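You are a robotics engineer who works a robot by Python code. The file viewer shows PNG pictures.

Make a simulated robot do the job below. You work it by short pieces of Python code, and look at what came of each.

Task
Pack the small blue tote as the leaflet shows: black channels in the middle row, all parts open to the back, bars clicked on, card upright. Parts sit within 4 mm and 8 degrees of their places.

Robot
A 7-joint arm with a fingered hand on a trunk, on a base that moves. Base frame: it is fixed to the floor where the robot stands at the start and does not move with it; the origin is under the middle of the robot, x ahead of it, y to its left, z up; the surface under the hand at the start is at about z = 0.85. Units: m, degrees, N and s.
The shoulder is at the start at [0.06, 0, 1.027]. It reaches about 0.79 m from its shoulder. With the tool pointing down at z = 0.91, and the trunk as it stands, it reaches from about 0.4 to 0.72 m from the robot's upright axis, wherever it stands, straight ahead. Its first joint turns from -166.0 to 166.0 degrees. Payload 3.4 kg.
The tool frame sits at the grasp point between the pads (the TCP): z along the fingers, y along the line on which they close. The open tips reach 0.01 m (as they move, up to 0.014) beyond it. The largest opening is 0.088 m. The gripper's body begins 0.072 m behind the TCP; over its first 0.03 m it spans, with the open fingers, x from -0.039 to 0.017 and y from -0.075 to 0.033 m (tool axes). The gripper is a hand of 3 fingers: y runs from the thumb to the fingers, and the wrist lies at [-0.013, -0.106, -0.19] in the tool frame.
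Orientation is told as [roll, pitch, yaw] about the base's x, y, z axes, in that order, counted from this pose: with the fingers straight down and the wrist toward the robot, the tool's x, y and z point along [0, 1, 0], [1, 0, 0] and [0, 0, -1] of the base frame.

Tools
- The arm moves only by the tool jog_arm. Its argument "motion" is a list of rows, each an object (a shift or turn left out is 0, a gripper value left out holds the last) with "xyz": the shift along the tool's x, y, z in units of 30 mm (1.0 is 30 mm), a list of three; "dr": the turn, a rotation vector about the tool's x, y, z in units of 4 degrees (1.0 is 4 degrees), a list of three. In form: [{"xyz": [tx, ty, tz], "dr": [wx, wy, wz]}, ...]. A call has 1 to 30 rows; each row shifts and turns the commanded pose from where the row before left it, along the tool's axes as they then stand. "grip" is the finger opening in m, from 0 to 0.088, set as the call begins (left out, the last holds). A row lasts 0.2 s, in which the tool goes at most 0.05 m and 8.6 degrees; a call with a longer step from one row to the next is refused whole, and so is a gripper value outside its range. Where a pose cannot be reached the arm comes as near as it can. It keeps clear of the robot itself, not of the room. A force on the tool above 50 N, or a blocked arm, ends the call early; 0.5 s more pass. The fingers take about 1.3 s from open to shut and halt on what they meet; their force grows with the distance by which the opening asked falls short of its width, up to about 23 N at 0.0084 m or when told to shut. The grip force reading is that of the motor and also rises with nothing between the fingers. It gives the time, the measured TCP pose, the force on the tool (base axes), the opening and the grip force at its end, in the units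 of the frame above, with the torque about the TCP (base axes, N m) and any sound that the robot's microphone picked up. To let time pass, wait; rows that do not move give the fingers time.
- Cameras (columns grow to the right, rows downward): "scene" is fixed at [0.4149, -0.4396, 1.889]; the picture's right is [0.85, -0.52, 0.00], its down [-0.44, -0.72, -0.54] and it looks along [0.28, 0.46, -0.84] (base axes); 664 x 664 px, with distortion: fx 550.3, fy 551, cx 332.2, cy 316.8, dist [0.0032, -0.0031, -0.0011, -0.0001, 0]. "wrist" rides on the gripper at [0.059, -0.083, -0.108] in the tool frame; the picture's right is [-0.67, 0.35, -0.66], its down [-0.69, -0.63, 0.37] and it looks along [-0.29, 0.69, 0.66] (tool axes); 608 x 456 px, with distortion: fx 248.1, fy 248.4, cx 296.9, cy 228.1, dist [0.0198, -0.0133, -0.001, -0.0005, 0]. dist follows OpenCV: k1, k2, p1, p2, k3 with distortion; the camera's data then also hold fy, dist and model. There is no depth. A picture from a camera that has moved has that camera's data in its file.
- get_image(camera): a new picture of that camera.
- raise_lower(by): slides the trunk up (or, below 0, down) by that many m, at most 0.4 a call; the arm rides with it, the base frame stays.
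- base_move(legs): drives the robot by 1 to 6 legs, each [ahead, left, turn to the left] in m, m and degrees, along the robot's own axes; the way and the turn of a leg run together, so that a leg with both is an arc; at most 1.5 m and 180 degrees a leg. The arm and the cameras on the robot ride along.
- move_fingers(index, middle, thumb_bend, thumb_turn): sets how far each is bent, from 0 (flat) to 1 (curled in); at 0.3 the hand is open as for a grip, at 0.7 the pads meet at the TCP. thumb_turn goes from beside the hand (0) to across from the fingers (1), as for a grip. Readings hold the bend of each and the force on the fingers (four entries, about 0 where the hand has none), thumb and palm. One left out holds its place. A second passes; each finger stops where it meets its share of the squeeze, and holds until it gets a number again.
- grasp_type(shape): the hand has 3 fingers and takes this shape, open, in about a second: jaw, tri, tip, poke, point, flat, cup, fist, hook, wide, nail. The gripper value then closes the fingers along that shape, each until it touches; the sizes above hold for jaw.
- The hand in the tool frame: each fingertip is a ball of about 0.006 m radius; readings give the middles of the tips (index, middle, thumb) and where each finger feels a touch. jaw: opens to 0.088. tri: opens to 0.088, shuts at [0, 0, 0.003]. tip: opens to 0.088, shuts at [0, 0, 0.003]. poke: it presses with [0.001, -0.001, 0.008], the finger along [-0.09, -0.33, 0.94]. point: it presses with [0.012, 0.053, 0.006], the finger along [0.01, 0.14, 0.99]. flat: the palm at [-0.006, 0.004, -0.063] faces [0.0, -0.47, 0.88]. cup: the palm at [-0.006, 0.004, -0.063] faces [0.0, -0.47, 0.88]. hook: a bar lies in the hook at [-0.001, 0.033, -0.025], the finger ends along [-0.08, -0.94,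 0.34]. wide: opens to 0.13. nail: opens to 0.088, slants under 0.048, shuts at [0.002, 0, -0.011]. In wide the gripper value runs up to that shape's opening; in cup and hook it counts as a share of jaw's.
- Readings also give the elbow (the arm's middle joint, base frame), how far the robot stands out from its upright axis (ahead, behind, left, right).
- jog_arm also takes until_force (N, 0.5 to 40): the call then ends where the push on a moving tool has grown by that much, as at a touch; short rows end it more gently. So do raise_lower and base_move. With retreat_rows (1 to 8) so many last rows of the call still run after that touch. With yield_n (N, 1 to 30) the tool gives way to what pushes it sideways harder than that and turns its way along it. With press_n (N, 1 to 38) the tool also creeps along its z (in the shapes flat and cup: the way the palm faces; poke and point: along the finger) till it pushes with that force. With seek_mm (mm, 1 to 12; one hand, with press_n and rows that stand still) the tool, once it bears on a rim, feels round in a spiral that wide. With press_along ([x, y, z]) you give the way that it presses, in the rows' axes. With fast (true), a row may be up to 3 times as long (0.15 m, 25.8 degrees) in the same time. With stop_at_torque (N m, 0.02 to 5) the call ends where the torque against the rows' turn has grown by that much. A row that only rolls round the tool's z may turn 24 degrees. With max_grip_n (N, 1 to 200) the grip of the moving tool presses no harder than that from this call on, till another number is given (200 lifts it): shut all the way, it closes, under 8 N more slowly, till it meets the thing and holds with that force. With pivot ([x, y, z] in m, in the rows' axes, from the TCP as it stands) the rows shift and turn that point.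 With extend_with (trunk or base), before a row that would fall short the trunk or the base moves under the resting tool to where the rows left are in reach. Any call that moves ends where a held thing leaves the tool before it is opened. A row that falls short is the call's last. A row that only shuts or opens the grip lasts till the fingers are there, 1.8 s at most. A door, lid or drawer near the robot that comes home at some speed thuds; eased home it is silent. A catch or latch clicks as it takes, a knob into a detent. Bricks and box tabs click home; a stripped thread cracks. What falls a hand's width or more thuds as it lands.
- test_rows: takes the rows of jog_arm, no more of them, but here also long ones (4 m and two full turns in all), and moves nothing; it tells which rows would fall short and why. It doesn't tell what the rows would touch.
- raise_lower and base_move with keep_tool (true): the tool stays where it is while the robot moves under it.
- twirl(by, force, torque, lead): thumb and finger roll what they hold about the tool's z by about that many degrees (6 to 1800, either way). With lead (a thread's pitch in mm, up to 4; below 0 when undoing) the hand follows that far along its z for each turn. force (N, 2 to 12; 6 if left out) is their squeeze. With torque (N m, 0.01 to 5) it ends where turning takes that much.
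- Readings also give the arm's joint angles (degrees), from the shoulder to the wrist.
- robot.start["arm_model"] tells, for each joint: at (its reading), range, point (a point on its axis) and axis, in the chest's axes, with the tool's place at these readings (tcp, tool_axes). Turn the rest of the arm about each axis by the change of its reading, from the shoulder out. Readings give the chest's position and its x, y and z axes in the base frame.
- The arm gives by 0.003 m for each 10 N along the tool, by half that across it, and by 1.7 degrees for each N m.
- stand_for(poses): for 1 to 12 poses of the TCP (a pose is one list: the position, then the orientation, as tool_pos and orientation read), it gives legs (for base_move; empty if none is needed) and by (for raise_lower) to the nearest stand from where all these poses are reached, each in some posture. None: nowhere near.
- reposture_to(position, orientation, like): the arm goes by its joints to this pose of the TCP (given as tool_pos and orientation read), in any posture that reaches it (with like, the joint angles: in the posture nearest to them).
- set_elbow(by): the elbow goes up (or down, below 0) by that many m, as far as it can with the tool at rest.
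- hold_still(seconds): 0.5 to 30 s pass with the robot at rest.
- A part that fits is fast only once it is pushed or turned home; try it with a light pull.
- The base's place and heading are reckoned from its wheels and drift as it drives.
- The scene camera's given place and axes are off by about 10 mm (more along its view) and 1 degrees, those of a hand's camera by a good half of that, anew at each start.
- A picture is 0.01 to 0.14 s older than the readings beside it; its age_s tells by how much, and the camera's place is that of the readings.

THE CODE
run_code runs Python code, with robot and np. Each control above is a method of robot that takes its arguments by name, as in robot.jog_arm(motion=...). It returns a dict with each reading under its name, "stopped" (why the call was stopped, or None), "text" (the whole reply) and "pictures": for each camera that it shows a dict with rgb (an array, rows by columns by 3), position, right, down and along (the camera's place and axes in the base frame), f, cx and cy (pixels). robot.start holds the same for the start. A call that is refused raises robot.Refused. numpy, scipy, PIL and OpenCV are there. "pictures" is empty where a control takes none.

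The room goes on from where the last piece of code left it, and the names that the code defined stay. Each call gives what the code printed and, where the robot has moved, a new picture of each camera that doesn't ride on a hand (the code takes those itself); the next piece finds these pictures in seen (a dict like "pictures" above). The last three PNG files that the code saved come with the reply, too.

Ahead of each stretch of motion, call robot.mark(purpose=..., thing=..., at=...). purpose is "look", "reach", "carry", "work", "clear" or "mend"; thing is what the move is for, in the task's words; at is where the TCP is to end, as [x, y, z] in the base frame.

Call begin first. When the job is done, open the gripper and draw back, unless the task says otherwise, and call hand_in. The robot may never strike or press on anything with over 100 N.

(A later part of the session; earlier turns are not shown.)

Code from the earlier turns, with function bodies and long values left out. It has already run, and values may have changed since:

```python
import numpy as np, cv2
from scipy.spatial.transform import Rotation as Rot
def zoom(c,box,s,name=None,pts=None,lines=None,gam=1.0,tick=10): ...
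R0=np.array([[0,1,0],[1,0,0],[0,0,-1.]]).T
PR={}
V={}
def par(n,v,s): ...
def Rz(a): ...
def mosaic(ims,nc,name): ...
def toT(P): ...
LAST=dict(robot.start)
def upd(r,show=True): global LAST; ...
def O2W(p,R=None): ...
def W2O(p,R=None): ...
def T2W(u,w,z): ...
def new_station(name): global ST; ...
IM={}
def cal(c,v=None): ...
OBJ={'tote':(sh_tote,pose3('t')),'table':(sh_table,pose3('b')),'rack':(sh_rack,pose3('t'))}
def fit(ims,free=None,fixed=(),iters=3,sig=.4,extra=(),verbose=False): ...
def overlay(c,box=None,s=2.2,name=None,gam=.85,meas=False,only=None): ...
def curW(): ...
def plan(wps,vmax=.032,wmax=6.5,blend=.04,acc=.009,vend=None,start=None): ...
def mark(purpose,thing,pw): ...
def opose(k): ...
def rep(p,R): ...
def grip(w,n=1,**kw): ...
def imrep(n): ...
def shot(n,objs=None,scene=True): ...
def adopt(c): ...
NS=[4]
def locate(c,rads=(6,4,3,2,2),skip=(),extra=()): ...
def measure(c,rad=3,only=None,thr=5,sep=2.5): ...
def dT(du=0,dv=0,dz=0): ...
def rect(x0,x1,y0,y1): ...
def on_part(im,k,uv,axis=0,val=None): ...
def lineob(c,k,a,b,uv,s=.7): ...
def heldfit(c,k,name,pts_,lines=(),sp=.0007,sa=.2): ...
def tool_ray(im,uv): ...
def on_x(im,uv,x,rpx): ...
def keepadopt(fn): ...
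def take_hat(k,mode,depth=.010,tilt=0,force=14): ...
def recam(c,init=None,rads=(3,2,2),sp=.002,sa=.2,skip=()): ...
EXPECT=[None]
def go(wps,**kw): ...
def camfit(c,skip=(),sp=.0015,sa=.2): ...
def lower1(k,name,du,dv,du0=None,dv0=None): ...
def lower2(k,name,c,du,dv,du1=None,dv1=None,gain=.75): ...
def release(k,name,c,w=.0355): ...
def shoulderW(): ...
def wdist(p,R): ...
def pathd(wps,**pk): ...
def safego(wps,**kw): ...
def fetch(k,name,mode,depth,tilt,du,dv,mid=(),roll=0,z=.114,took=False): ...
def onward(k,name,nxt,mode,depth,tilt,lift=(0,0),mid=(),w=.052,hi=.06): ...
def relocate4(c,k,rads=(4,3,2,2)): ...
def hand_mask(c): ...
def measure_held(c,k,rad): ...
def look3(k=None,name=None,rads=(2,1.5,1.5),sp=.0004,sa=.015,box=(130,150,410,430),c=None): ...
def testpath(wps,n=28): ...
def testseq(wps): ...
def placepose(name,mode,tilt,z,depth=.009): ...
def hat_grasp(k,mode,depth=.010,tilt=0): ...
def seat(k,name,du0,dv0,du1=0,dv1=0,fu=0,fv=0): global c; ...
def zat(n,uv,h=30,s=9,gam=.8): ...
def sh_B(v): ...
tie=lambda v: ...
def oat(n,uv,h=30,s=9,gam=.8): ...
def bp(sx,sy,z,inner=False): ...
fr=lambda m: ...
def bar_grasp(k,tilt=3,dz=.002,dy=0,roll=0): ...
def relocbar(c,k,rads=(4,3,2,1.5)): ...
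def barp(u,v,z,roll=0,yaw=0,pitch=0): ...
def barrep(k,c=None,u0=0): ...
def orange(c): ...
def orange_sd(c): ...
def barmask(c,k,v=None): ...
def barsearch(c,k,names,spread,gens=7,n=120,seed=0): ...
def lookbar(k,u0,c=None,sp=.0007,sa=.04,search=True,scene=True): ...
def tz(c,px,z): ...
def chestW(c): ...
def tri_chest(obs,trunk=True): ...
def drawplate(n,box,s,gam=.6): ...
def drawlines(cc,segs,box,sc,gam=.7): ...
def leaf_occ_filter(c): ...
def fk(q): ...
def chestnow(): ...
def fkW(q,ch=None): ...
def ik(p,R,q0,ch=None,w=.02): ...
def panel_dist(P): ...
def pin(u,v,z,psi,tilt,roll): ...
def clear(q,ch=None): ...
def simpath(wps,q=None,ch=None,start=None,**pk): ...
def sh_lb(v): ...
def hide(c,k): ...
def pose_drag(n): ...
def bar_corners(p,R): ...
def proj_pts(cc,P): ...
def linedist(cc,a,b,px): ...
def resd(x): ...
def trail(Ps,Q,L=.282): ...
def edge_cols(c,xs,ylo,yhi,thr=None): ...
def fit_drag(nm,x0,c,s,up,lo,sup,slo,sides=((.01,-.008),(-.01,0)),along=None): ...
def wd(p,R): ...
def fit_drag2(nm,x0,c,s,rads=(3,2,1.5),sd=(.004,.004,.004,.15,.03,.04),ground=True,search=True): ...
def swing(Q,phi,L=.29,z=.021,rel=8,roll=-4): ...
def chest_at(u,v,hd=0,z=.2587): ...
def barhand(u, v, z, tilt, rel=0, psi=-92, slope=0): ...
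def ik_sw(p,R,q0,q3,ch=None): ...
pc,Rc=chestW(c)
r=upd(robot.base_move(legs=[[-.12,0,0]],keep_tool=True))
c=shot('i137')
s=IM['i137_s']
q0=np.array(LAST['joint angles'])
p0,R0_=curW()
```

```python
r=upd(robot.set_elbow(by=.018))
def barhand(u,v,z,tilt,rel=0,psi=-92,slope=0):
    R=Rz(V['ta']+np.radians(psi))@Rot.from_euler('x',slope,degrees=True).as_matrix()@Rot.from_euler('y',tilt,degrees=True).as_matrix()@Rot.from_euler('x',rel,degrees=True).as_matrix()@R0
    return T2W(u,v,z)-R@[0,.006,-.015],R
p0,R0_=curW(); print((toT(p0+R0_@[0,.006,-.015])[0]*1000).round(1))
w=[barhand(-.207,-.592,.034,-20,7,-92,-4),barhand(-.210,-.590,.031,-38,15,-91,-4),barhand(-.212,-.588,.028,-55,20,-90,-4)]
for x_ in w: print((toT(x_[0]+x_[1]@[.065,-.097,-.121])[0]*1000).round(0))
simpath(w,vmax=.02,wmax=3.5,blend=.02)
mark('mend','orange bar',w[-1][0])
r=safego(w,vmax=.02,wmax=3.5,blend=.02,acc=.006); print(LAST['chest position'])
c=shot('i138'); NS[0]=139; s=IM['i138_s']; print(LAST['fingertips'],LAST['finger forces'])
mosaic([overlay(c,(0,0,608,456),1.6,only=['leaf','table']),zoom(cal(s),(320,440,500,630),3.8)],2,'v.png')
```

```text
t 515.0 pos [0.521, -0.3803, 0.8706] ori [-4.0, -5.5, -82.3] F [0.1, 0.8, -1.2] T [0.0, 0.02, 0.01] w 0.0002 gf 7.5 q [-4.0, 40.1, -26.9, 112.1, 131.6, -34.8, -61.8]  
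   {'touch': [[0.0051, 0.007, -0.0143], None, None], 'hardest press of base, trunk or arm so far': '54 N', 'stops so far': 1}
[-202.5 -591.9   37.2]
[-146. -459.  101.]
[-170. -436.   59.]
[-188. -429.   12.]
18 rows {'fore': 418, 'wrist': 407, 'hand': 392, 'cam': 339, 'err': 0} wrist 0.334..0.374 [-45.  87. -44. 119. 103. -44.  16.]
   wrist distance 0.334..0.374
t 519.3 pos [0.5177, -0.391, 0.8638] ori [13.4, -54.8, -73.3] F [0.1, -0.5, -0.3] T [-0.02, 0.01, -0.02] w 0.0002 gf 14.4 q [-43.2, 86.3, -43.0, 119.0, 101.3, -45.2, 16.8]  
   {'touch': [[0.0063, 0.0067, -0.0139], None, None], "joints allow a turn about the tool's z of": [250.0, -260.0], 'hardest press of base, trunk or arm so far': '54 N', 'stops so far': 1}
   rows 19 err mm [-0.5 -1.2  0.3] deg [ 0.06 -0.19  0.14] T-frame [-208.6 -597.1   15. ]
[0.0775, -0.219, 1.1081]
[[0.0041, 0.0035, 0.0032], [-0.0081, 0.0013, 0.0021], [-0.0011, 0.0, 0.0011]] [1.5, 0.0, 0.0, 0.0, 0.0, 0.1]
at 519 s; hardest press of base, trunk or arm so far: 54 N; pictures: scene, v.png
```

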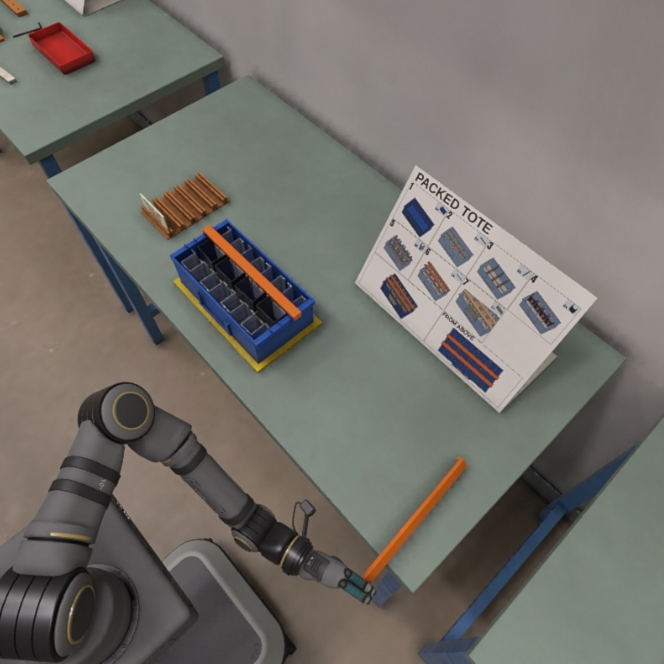

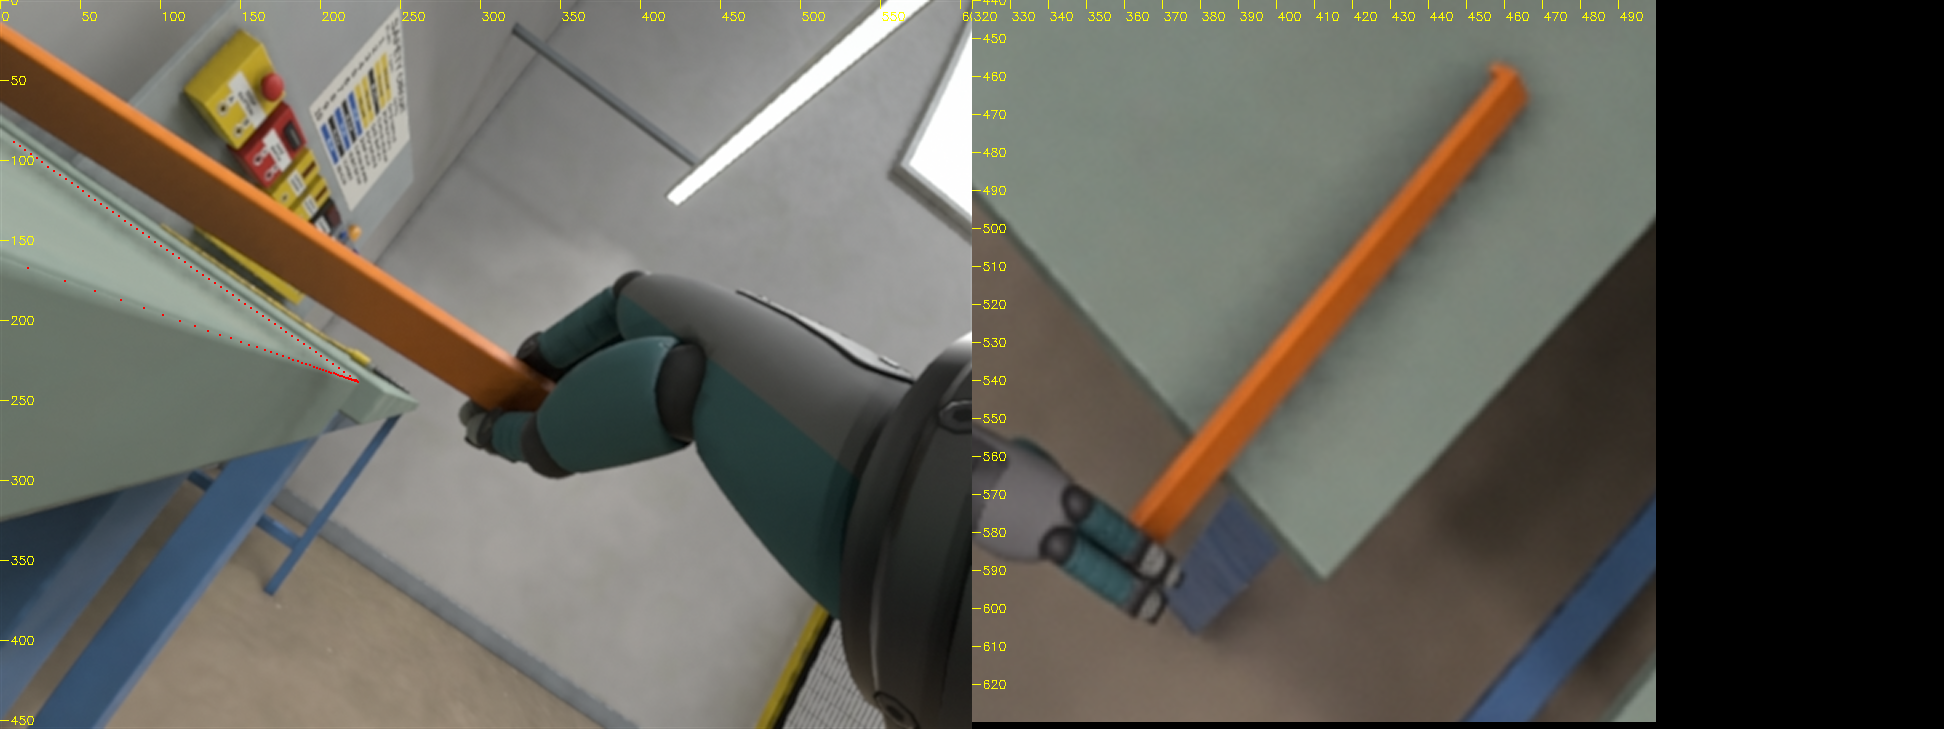

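```python
c['objs'].pop('B2',None)
for rad in (4,3,2):
    measure(c,rad,only=['table']); o=fit([c],free=lambda m:m.startswith('i138.'))
imrep('i138')
x=fit_drag2('d138',[-.225,-.592,.032,np.radians(50),np.radians(-3.5),np.radians(-85)],c,s,sd=(.006,.006,.004,.15,.02,.03))
q=np.array(LAST['joint angles'])
for t,z in ((-62,.025),(-70,.021),(-78,.016),(-85,.011),(-85,0)):
    q,e=ik(*barhand(-.212,-.588,z,t,20,-90,-1),q); pts,ax,Rt=fkW(q); print(t,round(e,1),q.round(0),'elbow',(toT(pts[3])[0]*1000).round(0),'wrist',(toT(pts[5])[0]*1000).round(0),'cam',(toT(pts[7]+Rt@[.065,-.097,-.121])[0]*1000).round(0))
mosaic([overlay(c,(0,0,608,456),1.6,only=['B2','table']),overlay(s,(340,450,500,620),4.3,only=['B2','table'])],2,'w.png')
```

```text
i138 dt [ 0.21  0.12 -0.74] dr [ 0.06  0.14 -0.  ]
score -3124
near end [-212.6 -586.6   32.7] twist, slope, yaw [ 63.6  -3.3 -85.9] far end [  92. -561.   13.]
end beyond TCP -1.2 section in tool [[2.2, 14.4, -28.6], [-3.0, 4.9, -11.7], [-2.2, -2.1, -15.4], [3.0, 7.3, -32.3]]
-62 0.0 [-42.  92. -41. 114. 106. -53.  17.] elbow [-342. -182.  225.] wrist [-284. -394.    3.] cam [-188. -432.   -9.]
-70 0.0 [-41.  98. -39. 108. 110. -61.  14.] elbow [-342. -190.  197.] wrist [-285. -399.  -28.] cam [-188. -438.  -35.]
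-78 0.0 [-39. 104. -39. 101. 113. -69.  11.] elbow [-344. -203.  169.] wrist [-285. -408.  -59.] cam [-188. -447.  -60.]
-85 0.0 [-37. 110. -39.  95. 115. -76.   8.] elbow [-348. -216.  144.] wrist [-285. -419.  -85.] cam [-189. -458.  -81.]
-85 0.0 [-36. 112. -39.  92. 116. -78.   8.] elbow [-348. -221.  138.] wrist [-285. -419.  -96.] cam [-189. -458.  -92.]
at 519 s; hardest press of base, trunk or arm so far: 54 N; pictures: w.png
```

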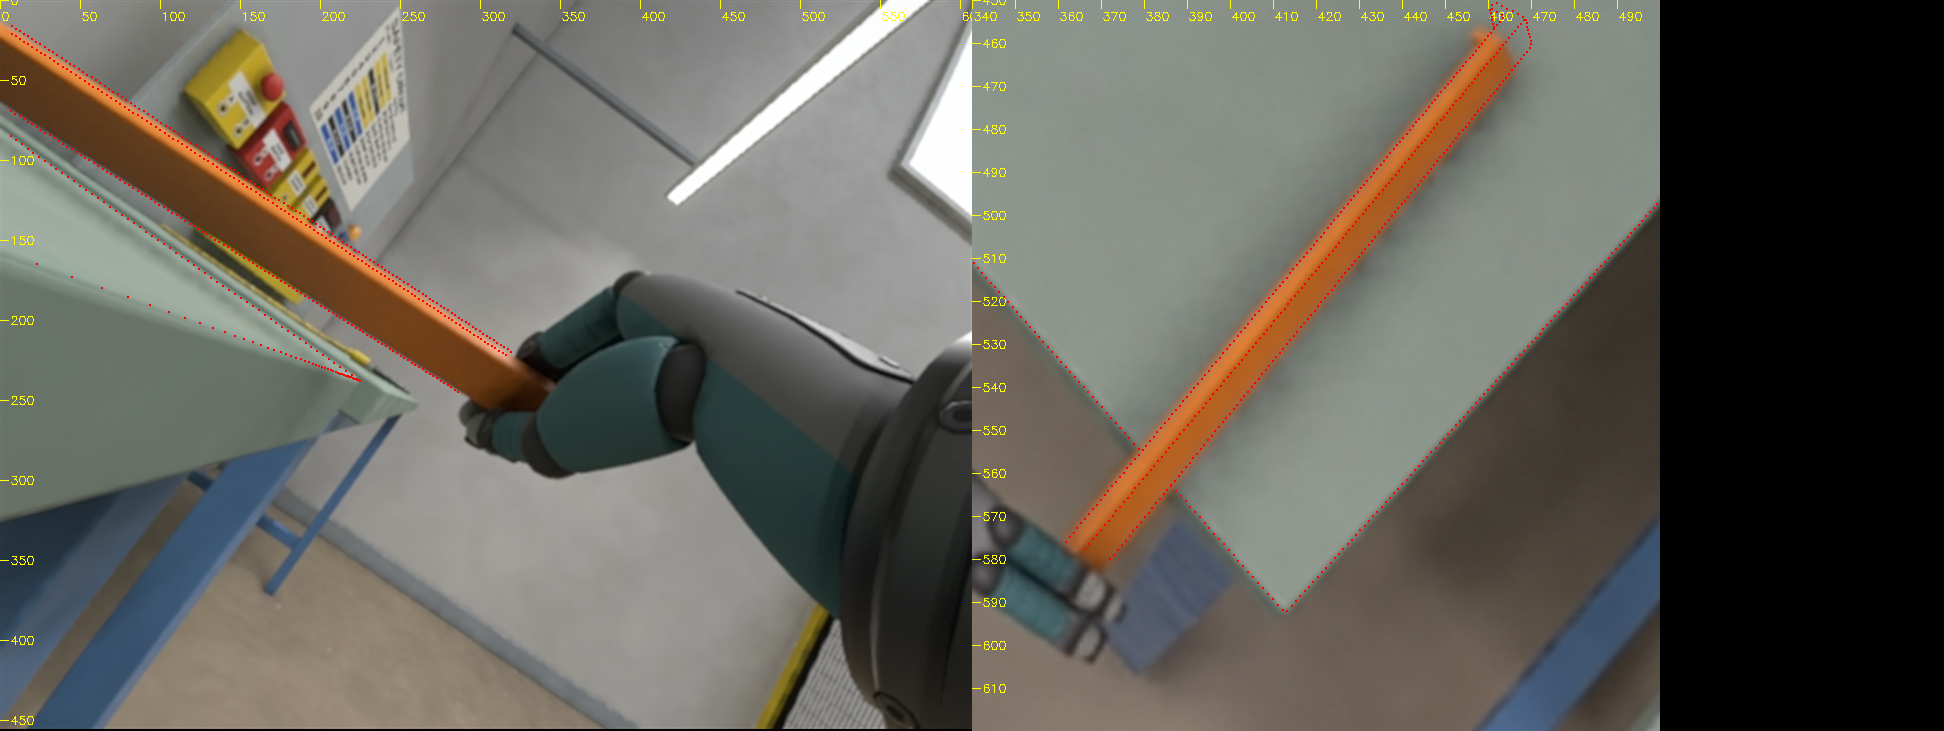

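```python
adopt(c)
w=[barhand(-.212,-.586,.023,-70,20,-89,-2),barhand(-.212,-.585,.015,-86,20,-88,0),barhand(-.212,-.585,.008,-86,20,-88,1)]
mark('mend','orange bar',w[-1][0])
r=safego(w,vmax=.012,wmax=3.5,blend=.005,acc=.005,kw=dict(until_force=3)); print(LAST['chest position'])
c=shot('i139'); NS[0]=140; s=IM['i139_s']; print(LAST['fingertips'],LAST['finger forces'])
mosaic([overlay(c,(0,0,608,456),1.6,only=['leaf','table']),zoom(cal(s),(320,440,500,630),3.8)],2,'x.png')
```

```text
wrist distance 0.353..0.445
t 522.1 pos [0.519, -0.391, 0.8497] ori [33.0, -86.1, -90.1] F [-0.3, -0.5, -0.4] T [0.04, -0.02, -0.01] w 0.0002 gf 16.1 q [-31.9, 108.6, -36.4, 92.8, 109.9, -82.9, 12.5]  
   {'touch': [[0.0084, 0.0073, -0.0118], None, [-0.0008, -0.0016, -0.0168]], "joints allow a turn about the tool's z of": [200.0, -190.0], 'hardest press of base, trunk or arm so far': '54 N', 'stops so far': 1}
   rows 12 err mm [-1.2  0.8 -0.2] deg [-0.22  0.08 -0.29] T-frame [-207.3 -597.4    0.9]
[0.0775, -0.2191, 1.1084]
[[0.0051, 0.0017, 0.0019], [-0.009, -0.0002, 0.0012], [0.0002, 0.0031, -0.0003]] [3.8, 0.0, 0.1, 0.0, 2.5, 0.0]
at 522 s; hardest press of base, trunk or arm so far: 54 N; pictures: scene, x.png
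```

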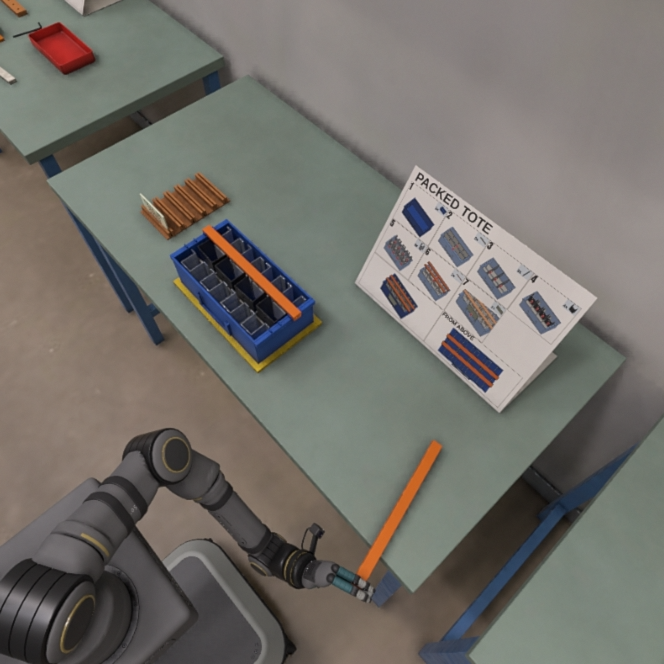

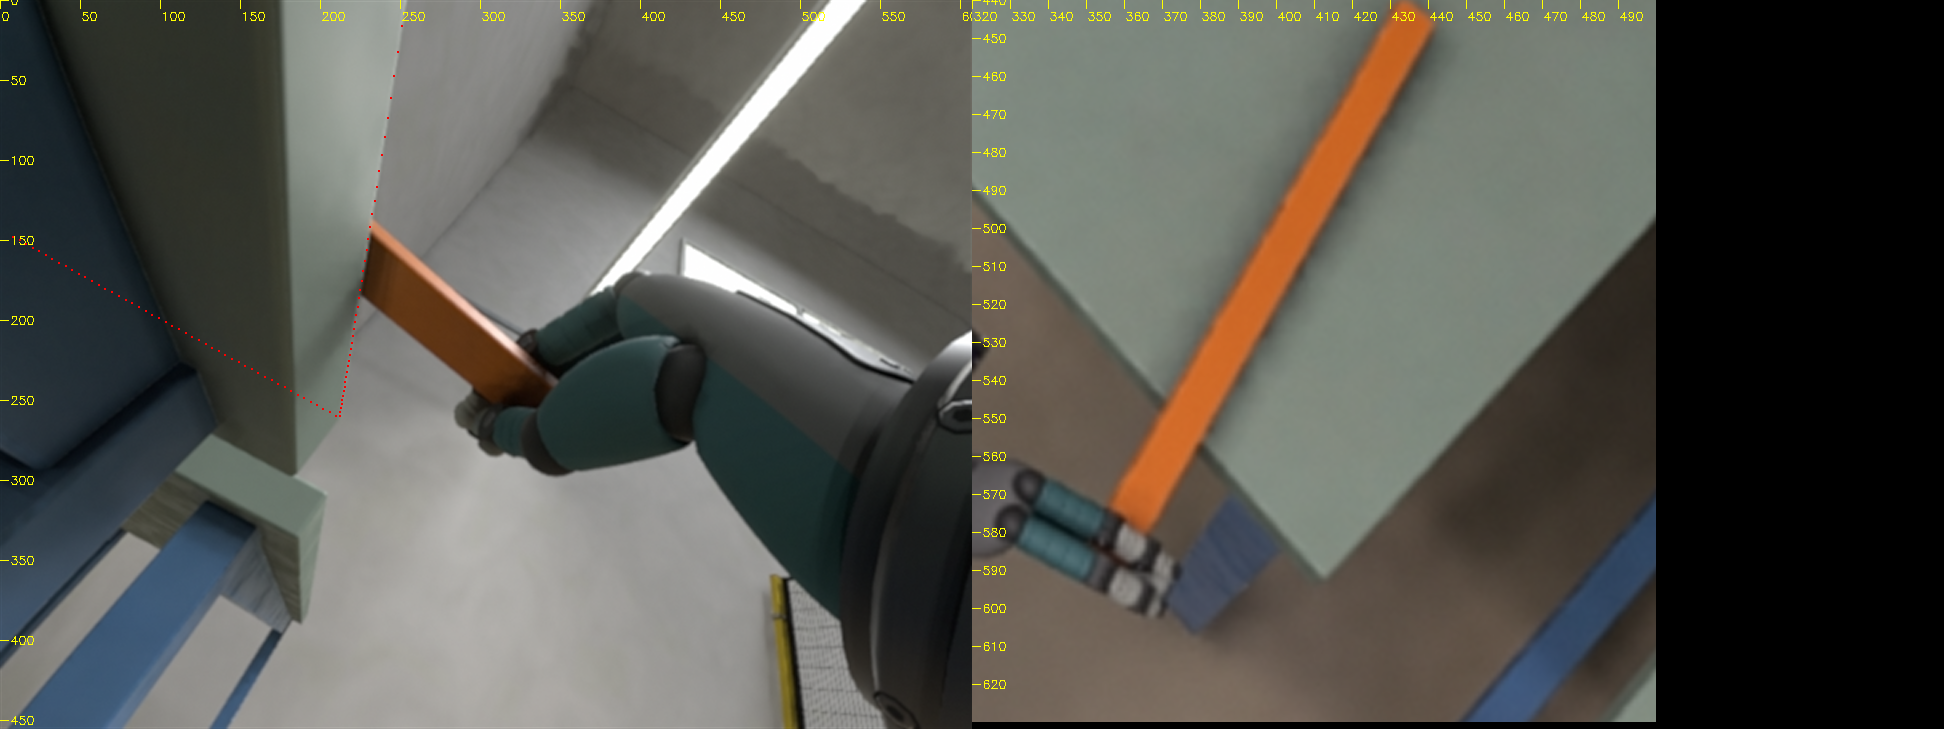

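```python
print(tz(s,(434,439),.016),tz(s,(442,445),.016),tz(s,(370,547),.008),tz(s,(379,556),.008))
mosaic([zoom(cal(c),(200,110,380,300),5),zoom(cal(s),(410,425,460,475),16)],2,'y.png')
for z in (0,.002,.004,.006): print(z,tz(c,(223,182),z),tz(c,(231,146),z),tz(c,(233,137),z+.008))
```

```text
[  69. -496.   16.] [  72. -514.   16.] [-155. -550.    8.] [-154. -571.    8.]
0 [-150. -563.    0.] [-151. -541.    0.] [-148. -543.    8.]
0.002 [-149. -566.    2.] [-150. -542.    2.] [-147. -544.   10.]
0.004 [-148. -568.    4.] [-149. -544.    4.] [-146. -546.   12.]
0.006 [-147. -570.    6.] [-148. -546.    6.] [-145. -548.   14.]
at 522 s; hardest press of base, trunk or arm so far: 54 N; pictures: y.png
```

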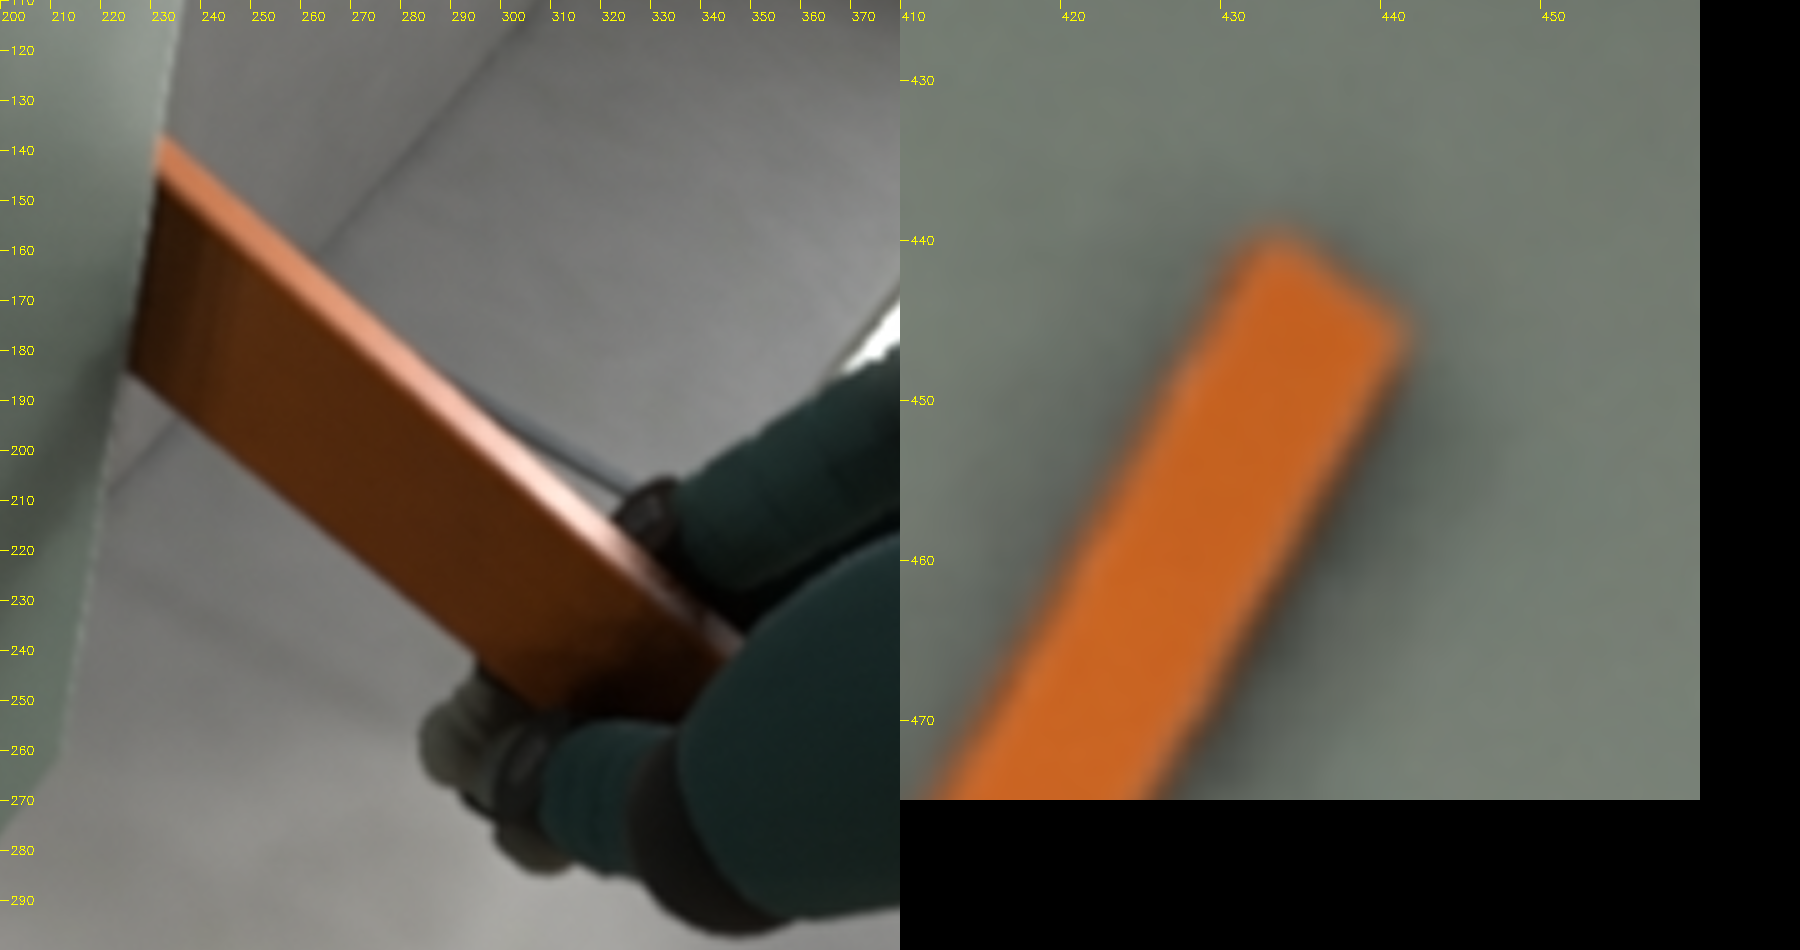

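```python
p0,R0_=curW()
mark('clear','orange bar',p0+R0_@[0,0,-.055])
r=grip(.046,1)
c=shot('i140'); NS[0]=141; s=IM['i140_s']
mosaic([overlay(c,(0,0,608,456),1.6,only=['table']),zoom(cal(s),(320,420,500,630),3.5)],2,'z.png')
```

```text
t 523.9 pos [0.5191, -0.391, 0.8498] ori [32.5, -86.1, -89.4] F [0.4, 0.5, 0.0] T [0.01, -0.01, 0.01] w 0.0444 gf 0.1 q [-32.0, 108.5, -36.5, 93.0, 109.8, -82.9, 12.5]  
   {'mean force': [0.33, 0.12, -0.09], "joints allow a turn about the tool's z of": [200.0, -190.0], 'hardest press of base, trunk or arm so far': '54 N', 'stops so far': 1}
   tips [[0.0048, 0.0291, 0.0021], [-0.0088, 0.0281, 0.003], [0.0, -0.0292, 0.0027]] [0.0, 0.0, 0.0, 0.1, 0.1, 0.0]
at 524 s; hardest press of base, trunk or arm so far: 54 N; pictures: scene, z.png
```

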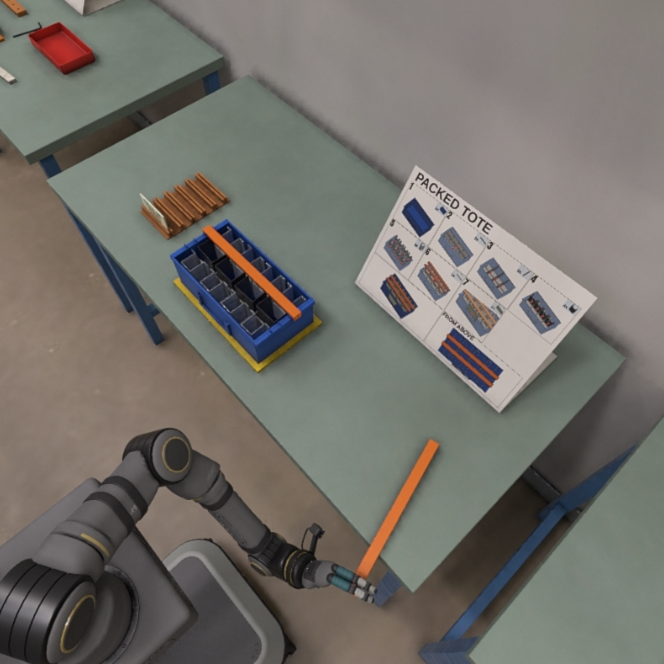

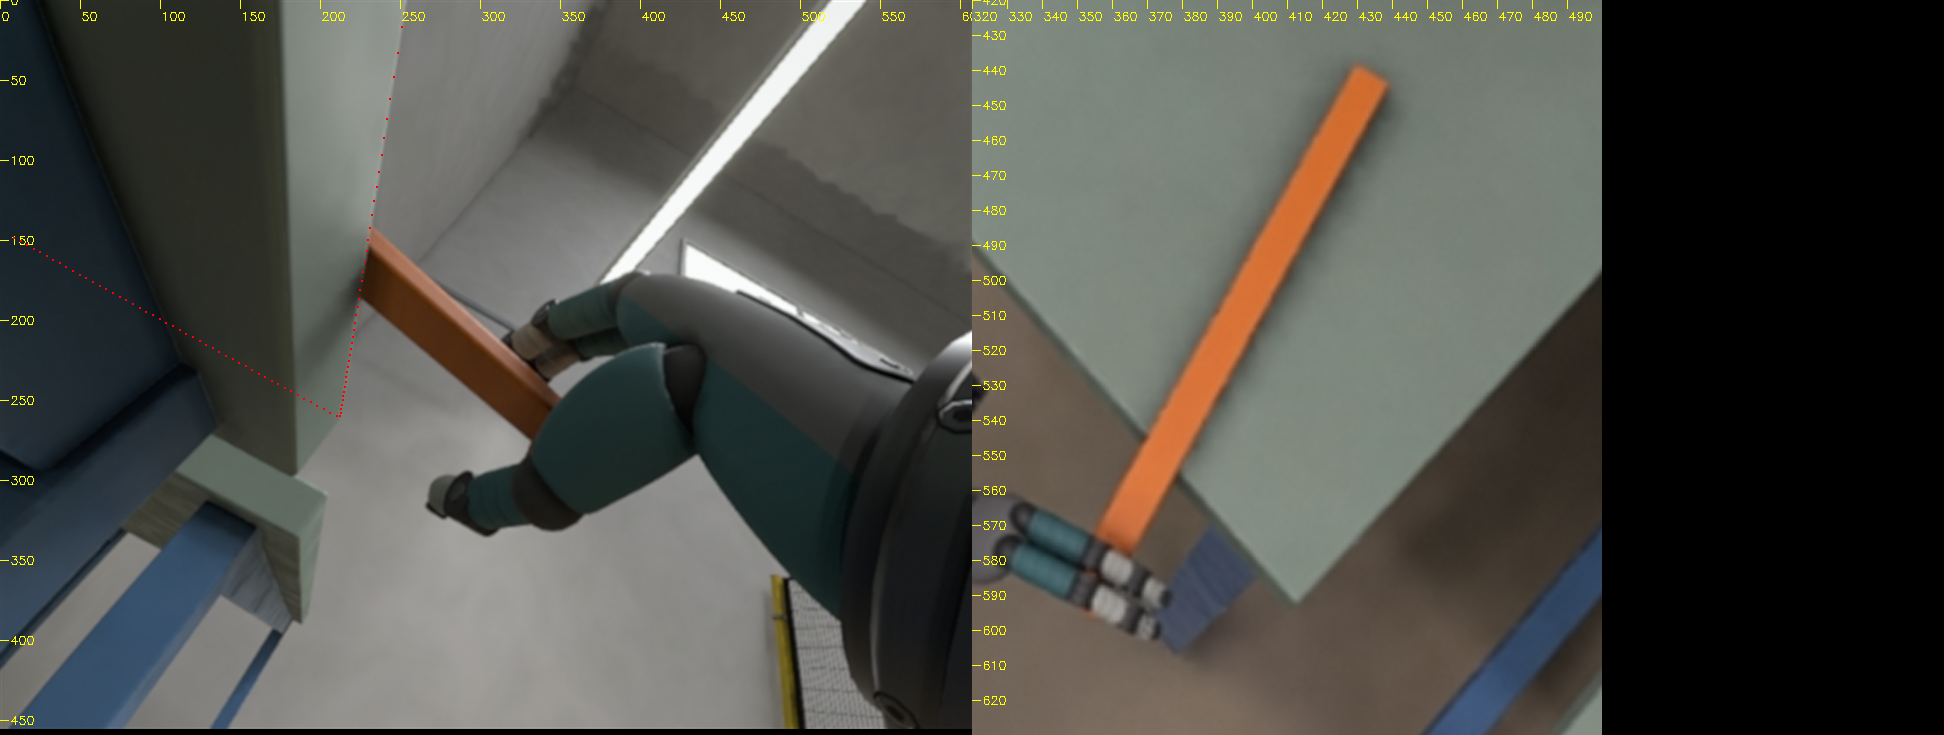

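```python
nm='d140'
for k,val,e in zip('xyztsa',[-.228,-.577,.0053,0,np.radians(2.05),np.radians(-74.5)],(.006,.006,.0007,.005,.002,.03)): par(nm+k,val,e)
OBJ['B2']=(sh_B,pose_drag(nm)); s['objs']['B2']=OBJ['B2']; s['mask']=False
for rad in (4,3,2,1.5):
    s['M']={}; measure(s,rad,only=['B2']); I,X,w_,q_=s['M']['B2']; ok=q_[:,1]<570; s['M']['B2']=tuple(a[ok] for a in (I,X,w_,q_)); o=fit([s],free=lambda m:m.startswith(nm))
print(o,rep(*opose('B2')))
def bar_grasp2(k,dz,tilt=1.5,dy=0,up=0):
    p,R=opose(k); Rg=R@Rot.from_euler('y',tilt,degrees=True).as_matrix()@R0
    return p+R@[0,dy,-dz]-Rg@[0,-.0015,.0032]+[0,0,up],Rg
pg,Rg=bar_grasp2('B2',.003,up=.045)
p0,R0_=curW(); w1=(p0+R0_@[0,0,-.055],R0_)
w=[w1,barhand(-.235,-.515,.075,-52,14,-84),barhand(-.15,-.525,.095,-18,4,-78),(pg,Rg)]
q=np.array(LAST['joint angles'])
for po,Ro in plan([W2O(*x) for x in w],vmax=.03,wmax=6.5,blend=.03):
    p,R=O2W(po,Ro); q,e=ik(p,R,q); print((toT(p)[0]*1000).round(0),'cam',(toT(p+R@[.065,-.097,-.121])[0]*1000).round(0),q.round(0),round(e,1))
mosaic([overlay(s,(340,420,480,610),4,only=['B2'])],1,'a1.png')
```

```text
(105, 0.536) (array([ -81.4, -538.9,   10.7]), array([  2.05,   0.01, -74.99]))
[-209. -592.    1.] cam [-193. -449.  -86.] [-33. 108. -36.  94. 110. -84.  12.] 0.0
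[-215. -578.    2.] cam [-199. -435.  -85.] [-35. 107. -34.  95. 111. -85.  13.] 0.0
[-223. -558.    4.] cam [-207. -414.  -82.] [-38. 104. -31.  99. 112. -86.  13.] 0.0
[-228. -544.   11.] cam [-212. -395.  -66.] [-40.  99. -29. 104. 112. -83.  14.] 0.0
[-229. -539.   22.] cam [-213. -383.  -39.] [-42.  91. -29. 112. 110. -78.  15.] 0.0
[-229. -535.   32.] cam [-214. -373.  -11.] [-44.  83. -30. 118. 107. -73.  15.] 0.0
[-230. -530.   43.] cam [-214. -365.   17.] [-45.  76. -31. 124. 104. -67.  15.] 0.0
[-230. -526.   53.] cam [-214. -359.   45.] [-46.  67. -33. 130. 101. -62.  14.] 0.0
[-225. -523.   61.] cam [-208. -356.   70.] [-46.  60. -35. 133.  97. -58.  11.] 0.0
[-212. -523.   65.] cam [-195. -357.   91.] [-45.  53. -38. 133.  94. -53.   5.] 0.0
[-197. -523.   69.] cam [-178. -361.  110.] [-43.  47. -40. 132.  93. -48.  -2.] 0.0
[-182. -523.   72.] cam [-161. -366.  129.] [-39.  42. -41. 130.  94. -43. -11.] 0.0
[-168. -523.   75.] cam [-144. -373.  147.] [-35.  38. -40. 127.  99. -38. -22.] 0.0
[-152. -524.   77.] cam [-125. -382.  163.] [-29.  35. -37. 122. 105. -35. -35.] 0.0
[-132. -528.   73.] cam [-103. -395.  172.] [-21.  34. -32. 116. 114. -32. -49.] 0.0
[-111. -533.   66.] cam [ -80. -411.  177.] [-10.  35. -25. 108. 124. -31. -63.] 0.0
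[ -94. -537.   60.] cam [ -62. -424.  180.] [ -2.  37. -18. 102. 132. -32. -75.] 0.0
[ -84. -540.   57.] cam [ -51. -432.  181.] [  3.  39. -14.  97. 136. -33. -81.] 0.0
[ -81. -540.   56.] cam [ -47. -434.  182.] [  5.  39. -13.  96. 138. -34. -83.] 0.0
at 524 s; hardest press of base, trunk or arm so far: 54 N; pictures: a1.png
```

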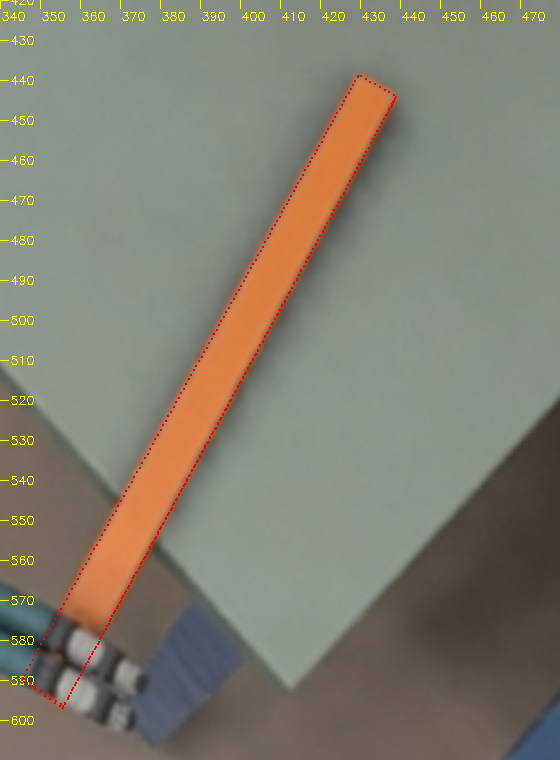

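```python
pg,Rg=bar_grasp2('B2',.003,dy=.005,up=.035); w[-1]=(pg,Rg)
mark('reach','orange bar',pg)
r=safego(w,vmax=.03,wmax=6.5,blend=.03)
c=shot('i141'); NS[0]=142; s=IM['i141_s']; n='i141'
for a in 'xyz': PR[n+'.'+a]=(0,.002)
for a in 'abc': PR[n+'.'+a]=(0,np.radians(.25))
s0=IM['i140_s']
for rad in (6,4,3,2,1.5):
    measure(c,rad,only=['B2','table','leaf']); o=fit([c,s0],free=lambda m:m.startswith(nm) or m.startswith(n+'.'))
print(o,rep(*opose('B2'))); imrep(n); adopt(c); EXPECT[0]=None; print(rep(*curW()),LAST['fingertips'])
mosaic([overlay(c,(0,0,608,456),1.8,only=['B2','table','leaf'])],1,'a2.png')
```

```text
wrist distance 0.292..0.442
t 528.4 pos [0.6367, -0.3123, 0.8957] ori [2.1, 1.7, -64.0] F [0.1, -0.6, -0.2] T [0.0, 0.02, 0.0] w 0.0444 gf 0.0 q [6.4, 41.4, -10.9, 94.1, 136.2, -33.9, -82.2]  
   {"joints allow a turn about the tool's z of": [70.0, -80.0], 'hardest press of base, trunk or arm so far': '54 N', 'stops so far': 1}
   rows 19 err mm [ 0.3 -3.8  0.8] deg [ 0.19  0.04 -0.23] T-frame [ -76.6 -543.    46.9]
(401, 0.337) (array([ -81.9, -539.1,   11.1]), array([  2.02,   0.04, -74.97]))
i141 dt [-0.53  0.93  0.59] dr [ 0.11 -0.08  0.16]
(array([ -77.2, -541.5,   47.4]), array([-178.23,   -2.19,   14.93])) [[0.0048, 0.0291, 0.0021], [-0.0088, 0.0281, 0.003], [0.0, -0.0292, 0.0027]]
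at 528 s; hardest press of base, trunk or arm so far: 54 N; pictures: scene, a2.png
```

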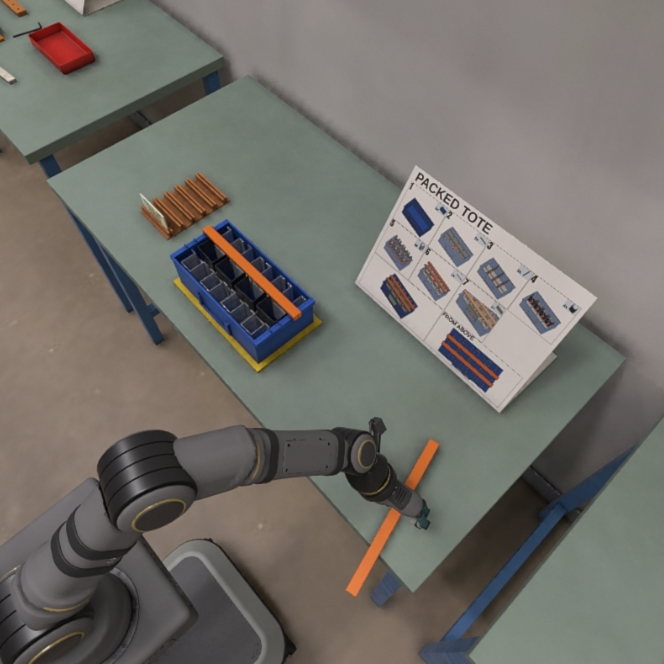

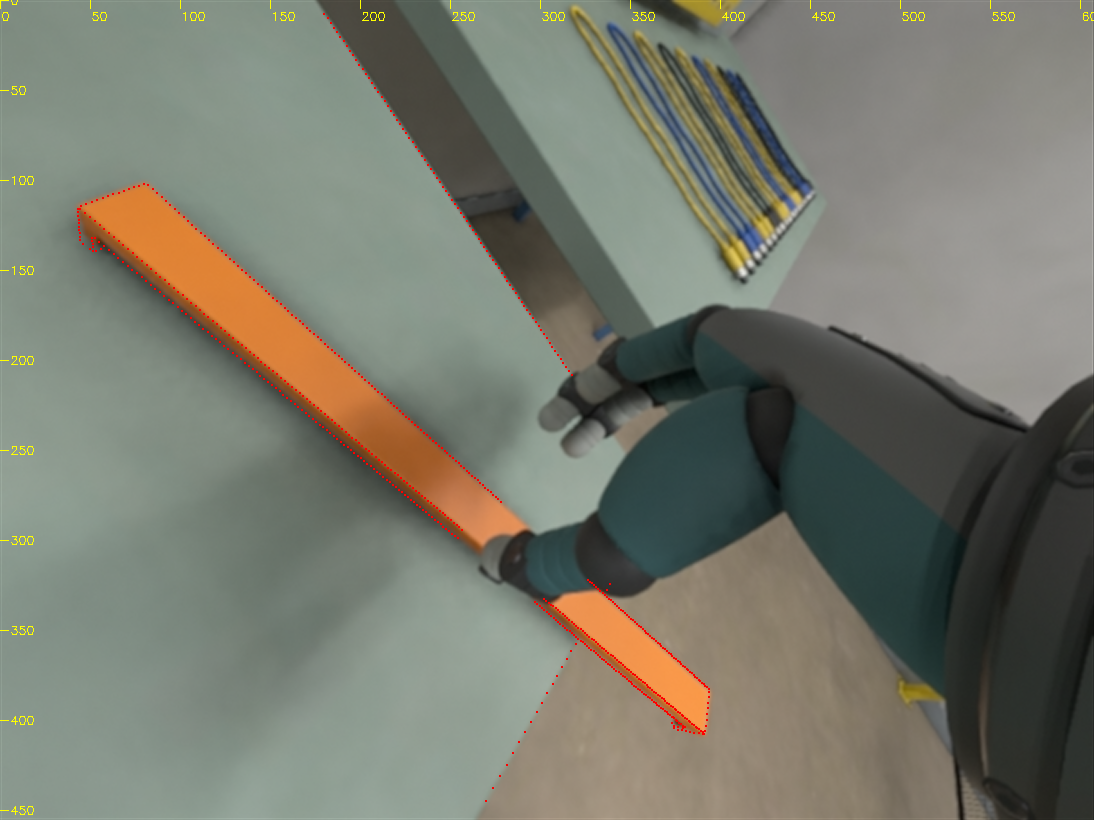

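```python
pg,Rg=bar_grasp2('B2',.0032,dy=.003)
mark('reach','orange bar',pg)
r=safego([(pg+[0,0,.014],Rg),(pg+[0,0,.001],Rg)],vmax=.006,blend=.004,grip=.033,kw=dict(until_force=2))
c=shot('i142'); NS[0]=143; s=IM['i142_s']; n='i142'; camfit(c); imrep(n); adopt(c); EXPECT[0]=None
p,R=curW(); pb,Rb=opose('B2'); print('tips in bar frame',((p+np.array(LAST['fingertips'])@R.T-pb)@Rb*1000).round(1),'tips z',(toT(p+np.array(LAST['fingertips'])@R.T)[:,2]*1000).round(1))
mosaic([overlay(c,(0,0,608,456),1.6,only=['B2','table']),overlay(c,(230,190,380,340),4.8,only=['B2'])],2,'a3.png')
```

```text
wrist distance 0.437..0.438
t 530.5 pos [0.6356, -0.3083, 0.861] ori [2.1, 1.7, -64.0] F [0.2, 0.0, -0.2] T [0.0, 0.02, -0.01] w 0.0338 gf 0.1 q [3.4, 46.4, -14.1, 93.6, 136.2, -30.1, -78.7]  
   {"joints allow a turn about the tool's z of": [70.0, -160.0], 'hardest press of base, trunk or arm so far': '54 N', 'stops so far': 1}
   rows 7 err mm [ 1.5  1.4 -0. ] deg [ 0.18 -0.   -0.25] T-frame [ -76.9 -538.8   12.2]
i142 dt [-0.53  0.72  0.55] dr [ 0.09 -0.09  0.13]
tips in bar frame [[ 21.7   9.9  -1.5]
 [ 21.4  -5.   -1.8]
 [-23.9   4.1   0.9]] tips z [ 9.9  9.1 12.2]
at 530 s; hardest press of base, trunk or arm so far: 54 N; pictures: scene, a3.png
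```

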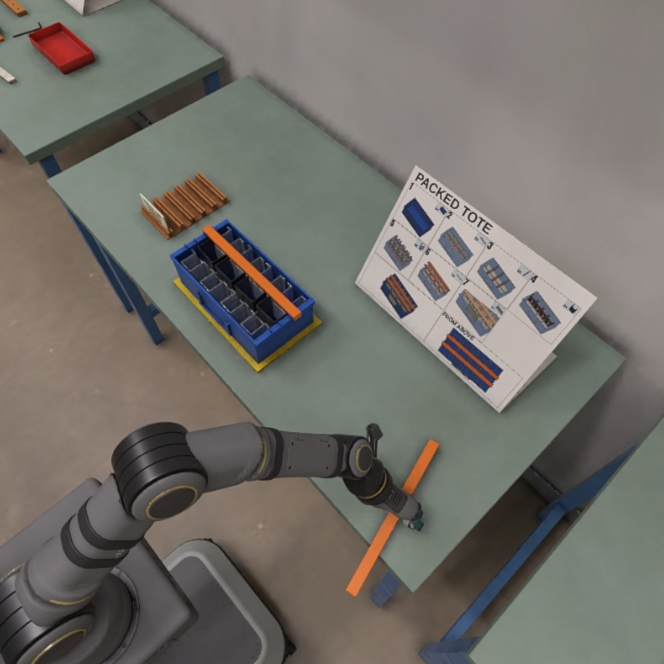

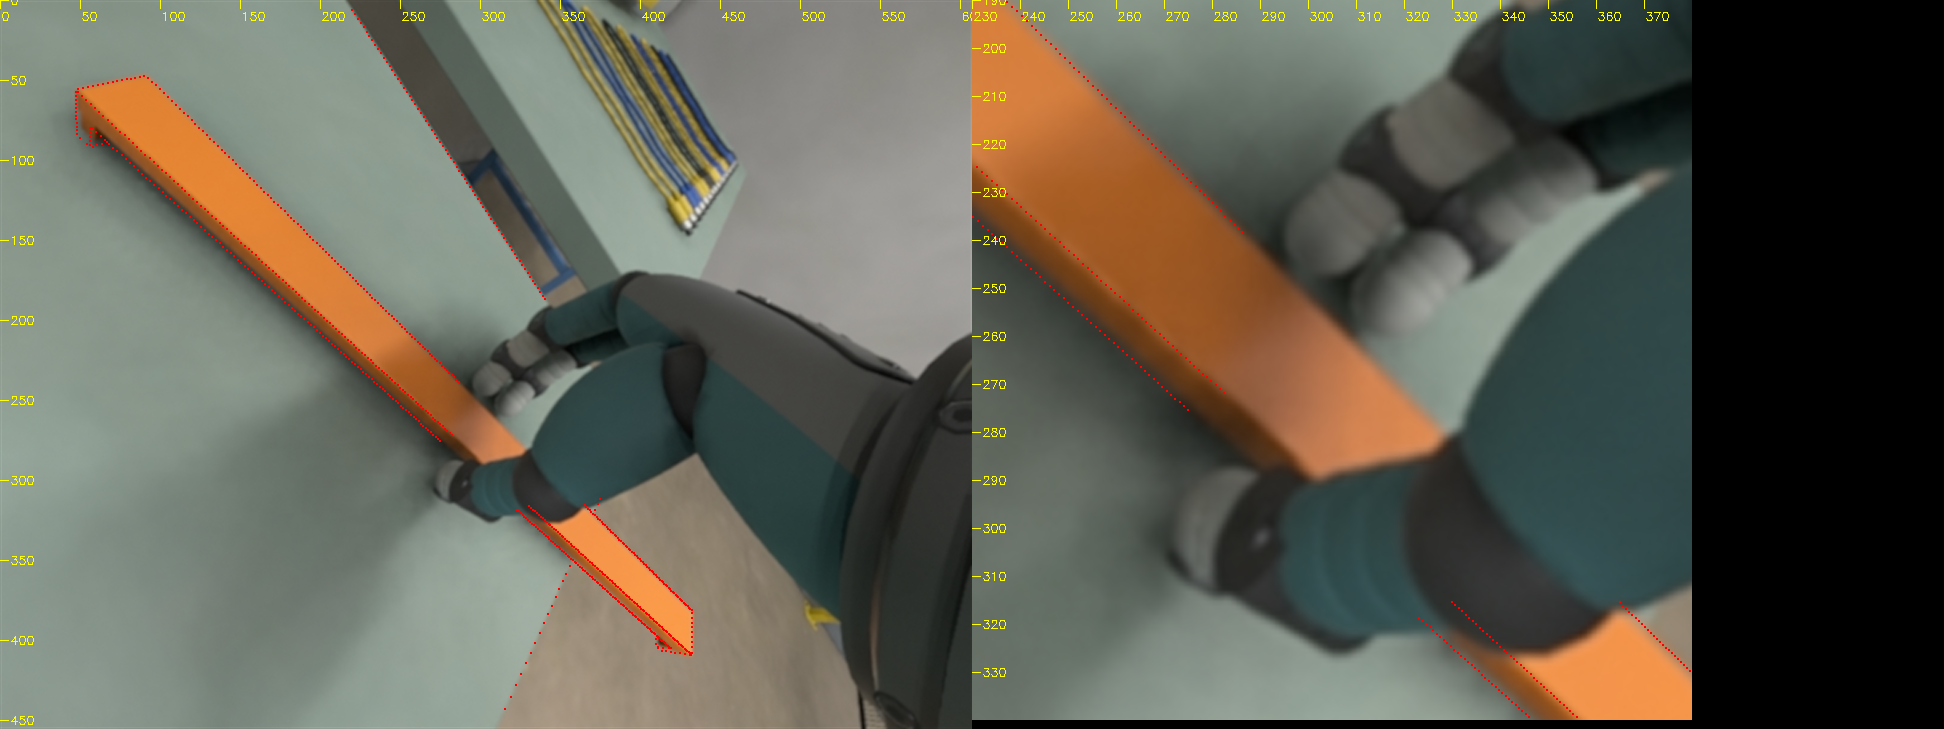

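```python
p,R=curW(); Rn=R@Rot.from_euler('x',0,degrees=True).as_matrix()
pg,Rg=bar_grasp2('B2',.0032,dy=.003,tilt=.3)
r=go([(np.r_[p[:2],p[2]-.0028],Rg)],vmax=.0015,kw=dict(until_force=1.5))
print(LAST['fingertips'])
c=shot('i143'); NS[0]=144; s=IM['i143_s']; n='i143'; camfit(c); imrep(n); adopt(c); EXPECT[0]=None
p,R=curW(); pb,Rb=opose('B2'); print('tips in bar frame',((p+np.array(LAST['fingertips'])@R.T-pb)@Rb*1000).round(1),'tips z',(toT(p+np.array(LAST['fingertips'])@R.T)[:,2]*1000).round(1))
```

```text
t 531.7 pos [0.6361, -0.3087, 0.8602] ori [2.1, 0.3, -63.6] F [0.5, 0.5, 0.4] T [-0.05, 0.02, 0.04] w 0.0338 gf 0.0 q [1.7, 46.8, -15.7, 94.3, 134.5, -29.4, -76.3] STOP stopped in row 2: the force on the tool changed by as much as was asked; the commanded pose now lies on the row's line, as far along as the tool got
   {'touch': [None, [-0.0133, 0.0212, 0.0102], None], "joints allow a turn about the tool's z of": [70.0, -160.0], 'hardest press of base, trunk or arm so far': '54 N', 'stops so far': 1, 'stopped in row 2': "the force on the tool changed by as much as was asked; the commanded pose now lies on the row's line, as far along as the tool got"}
   rows 2 err mm [ 1.3 -1.1  1.2] deg [-0.   -0.09  0.2 ] T-frame [ -76.5 -539.3   11.4]
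[[0.0053, 0.0217, 0.0026], [-0.0096, 0.0214, 0.0029], [0.0001, -0.0231, 0.002]]
i143 dt [-0.78  0.11  0.55] dr [ 0.05 -0.02  0.12]
tips in bar frame [[ 22.    9.3  -2.7]
 [ 21.8  -5.6  -3. ]
 [-22.8   3.9  -1.8]] tips z [8.7 7.9 9.4]
at 532 s; hardest press of base, trunk or arm so far: 54 N; pictures: scene
```

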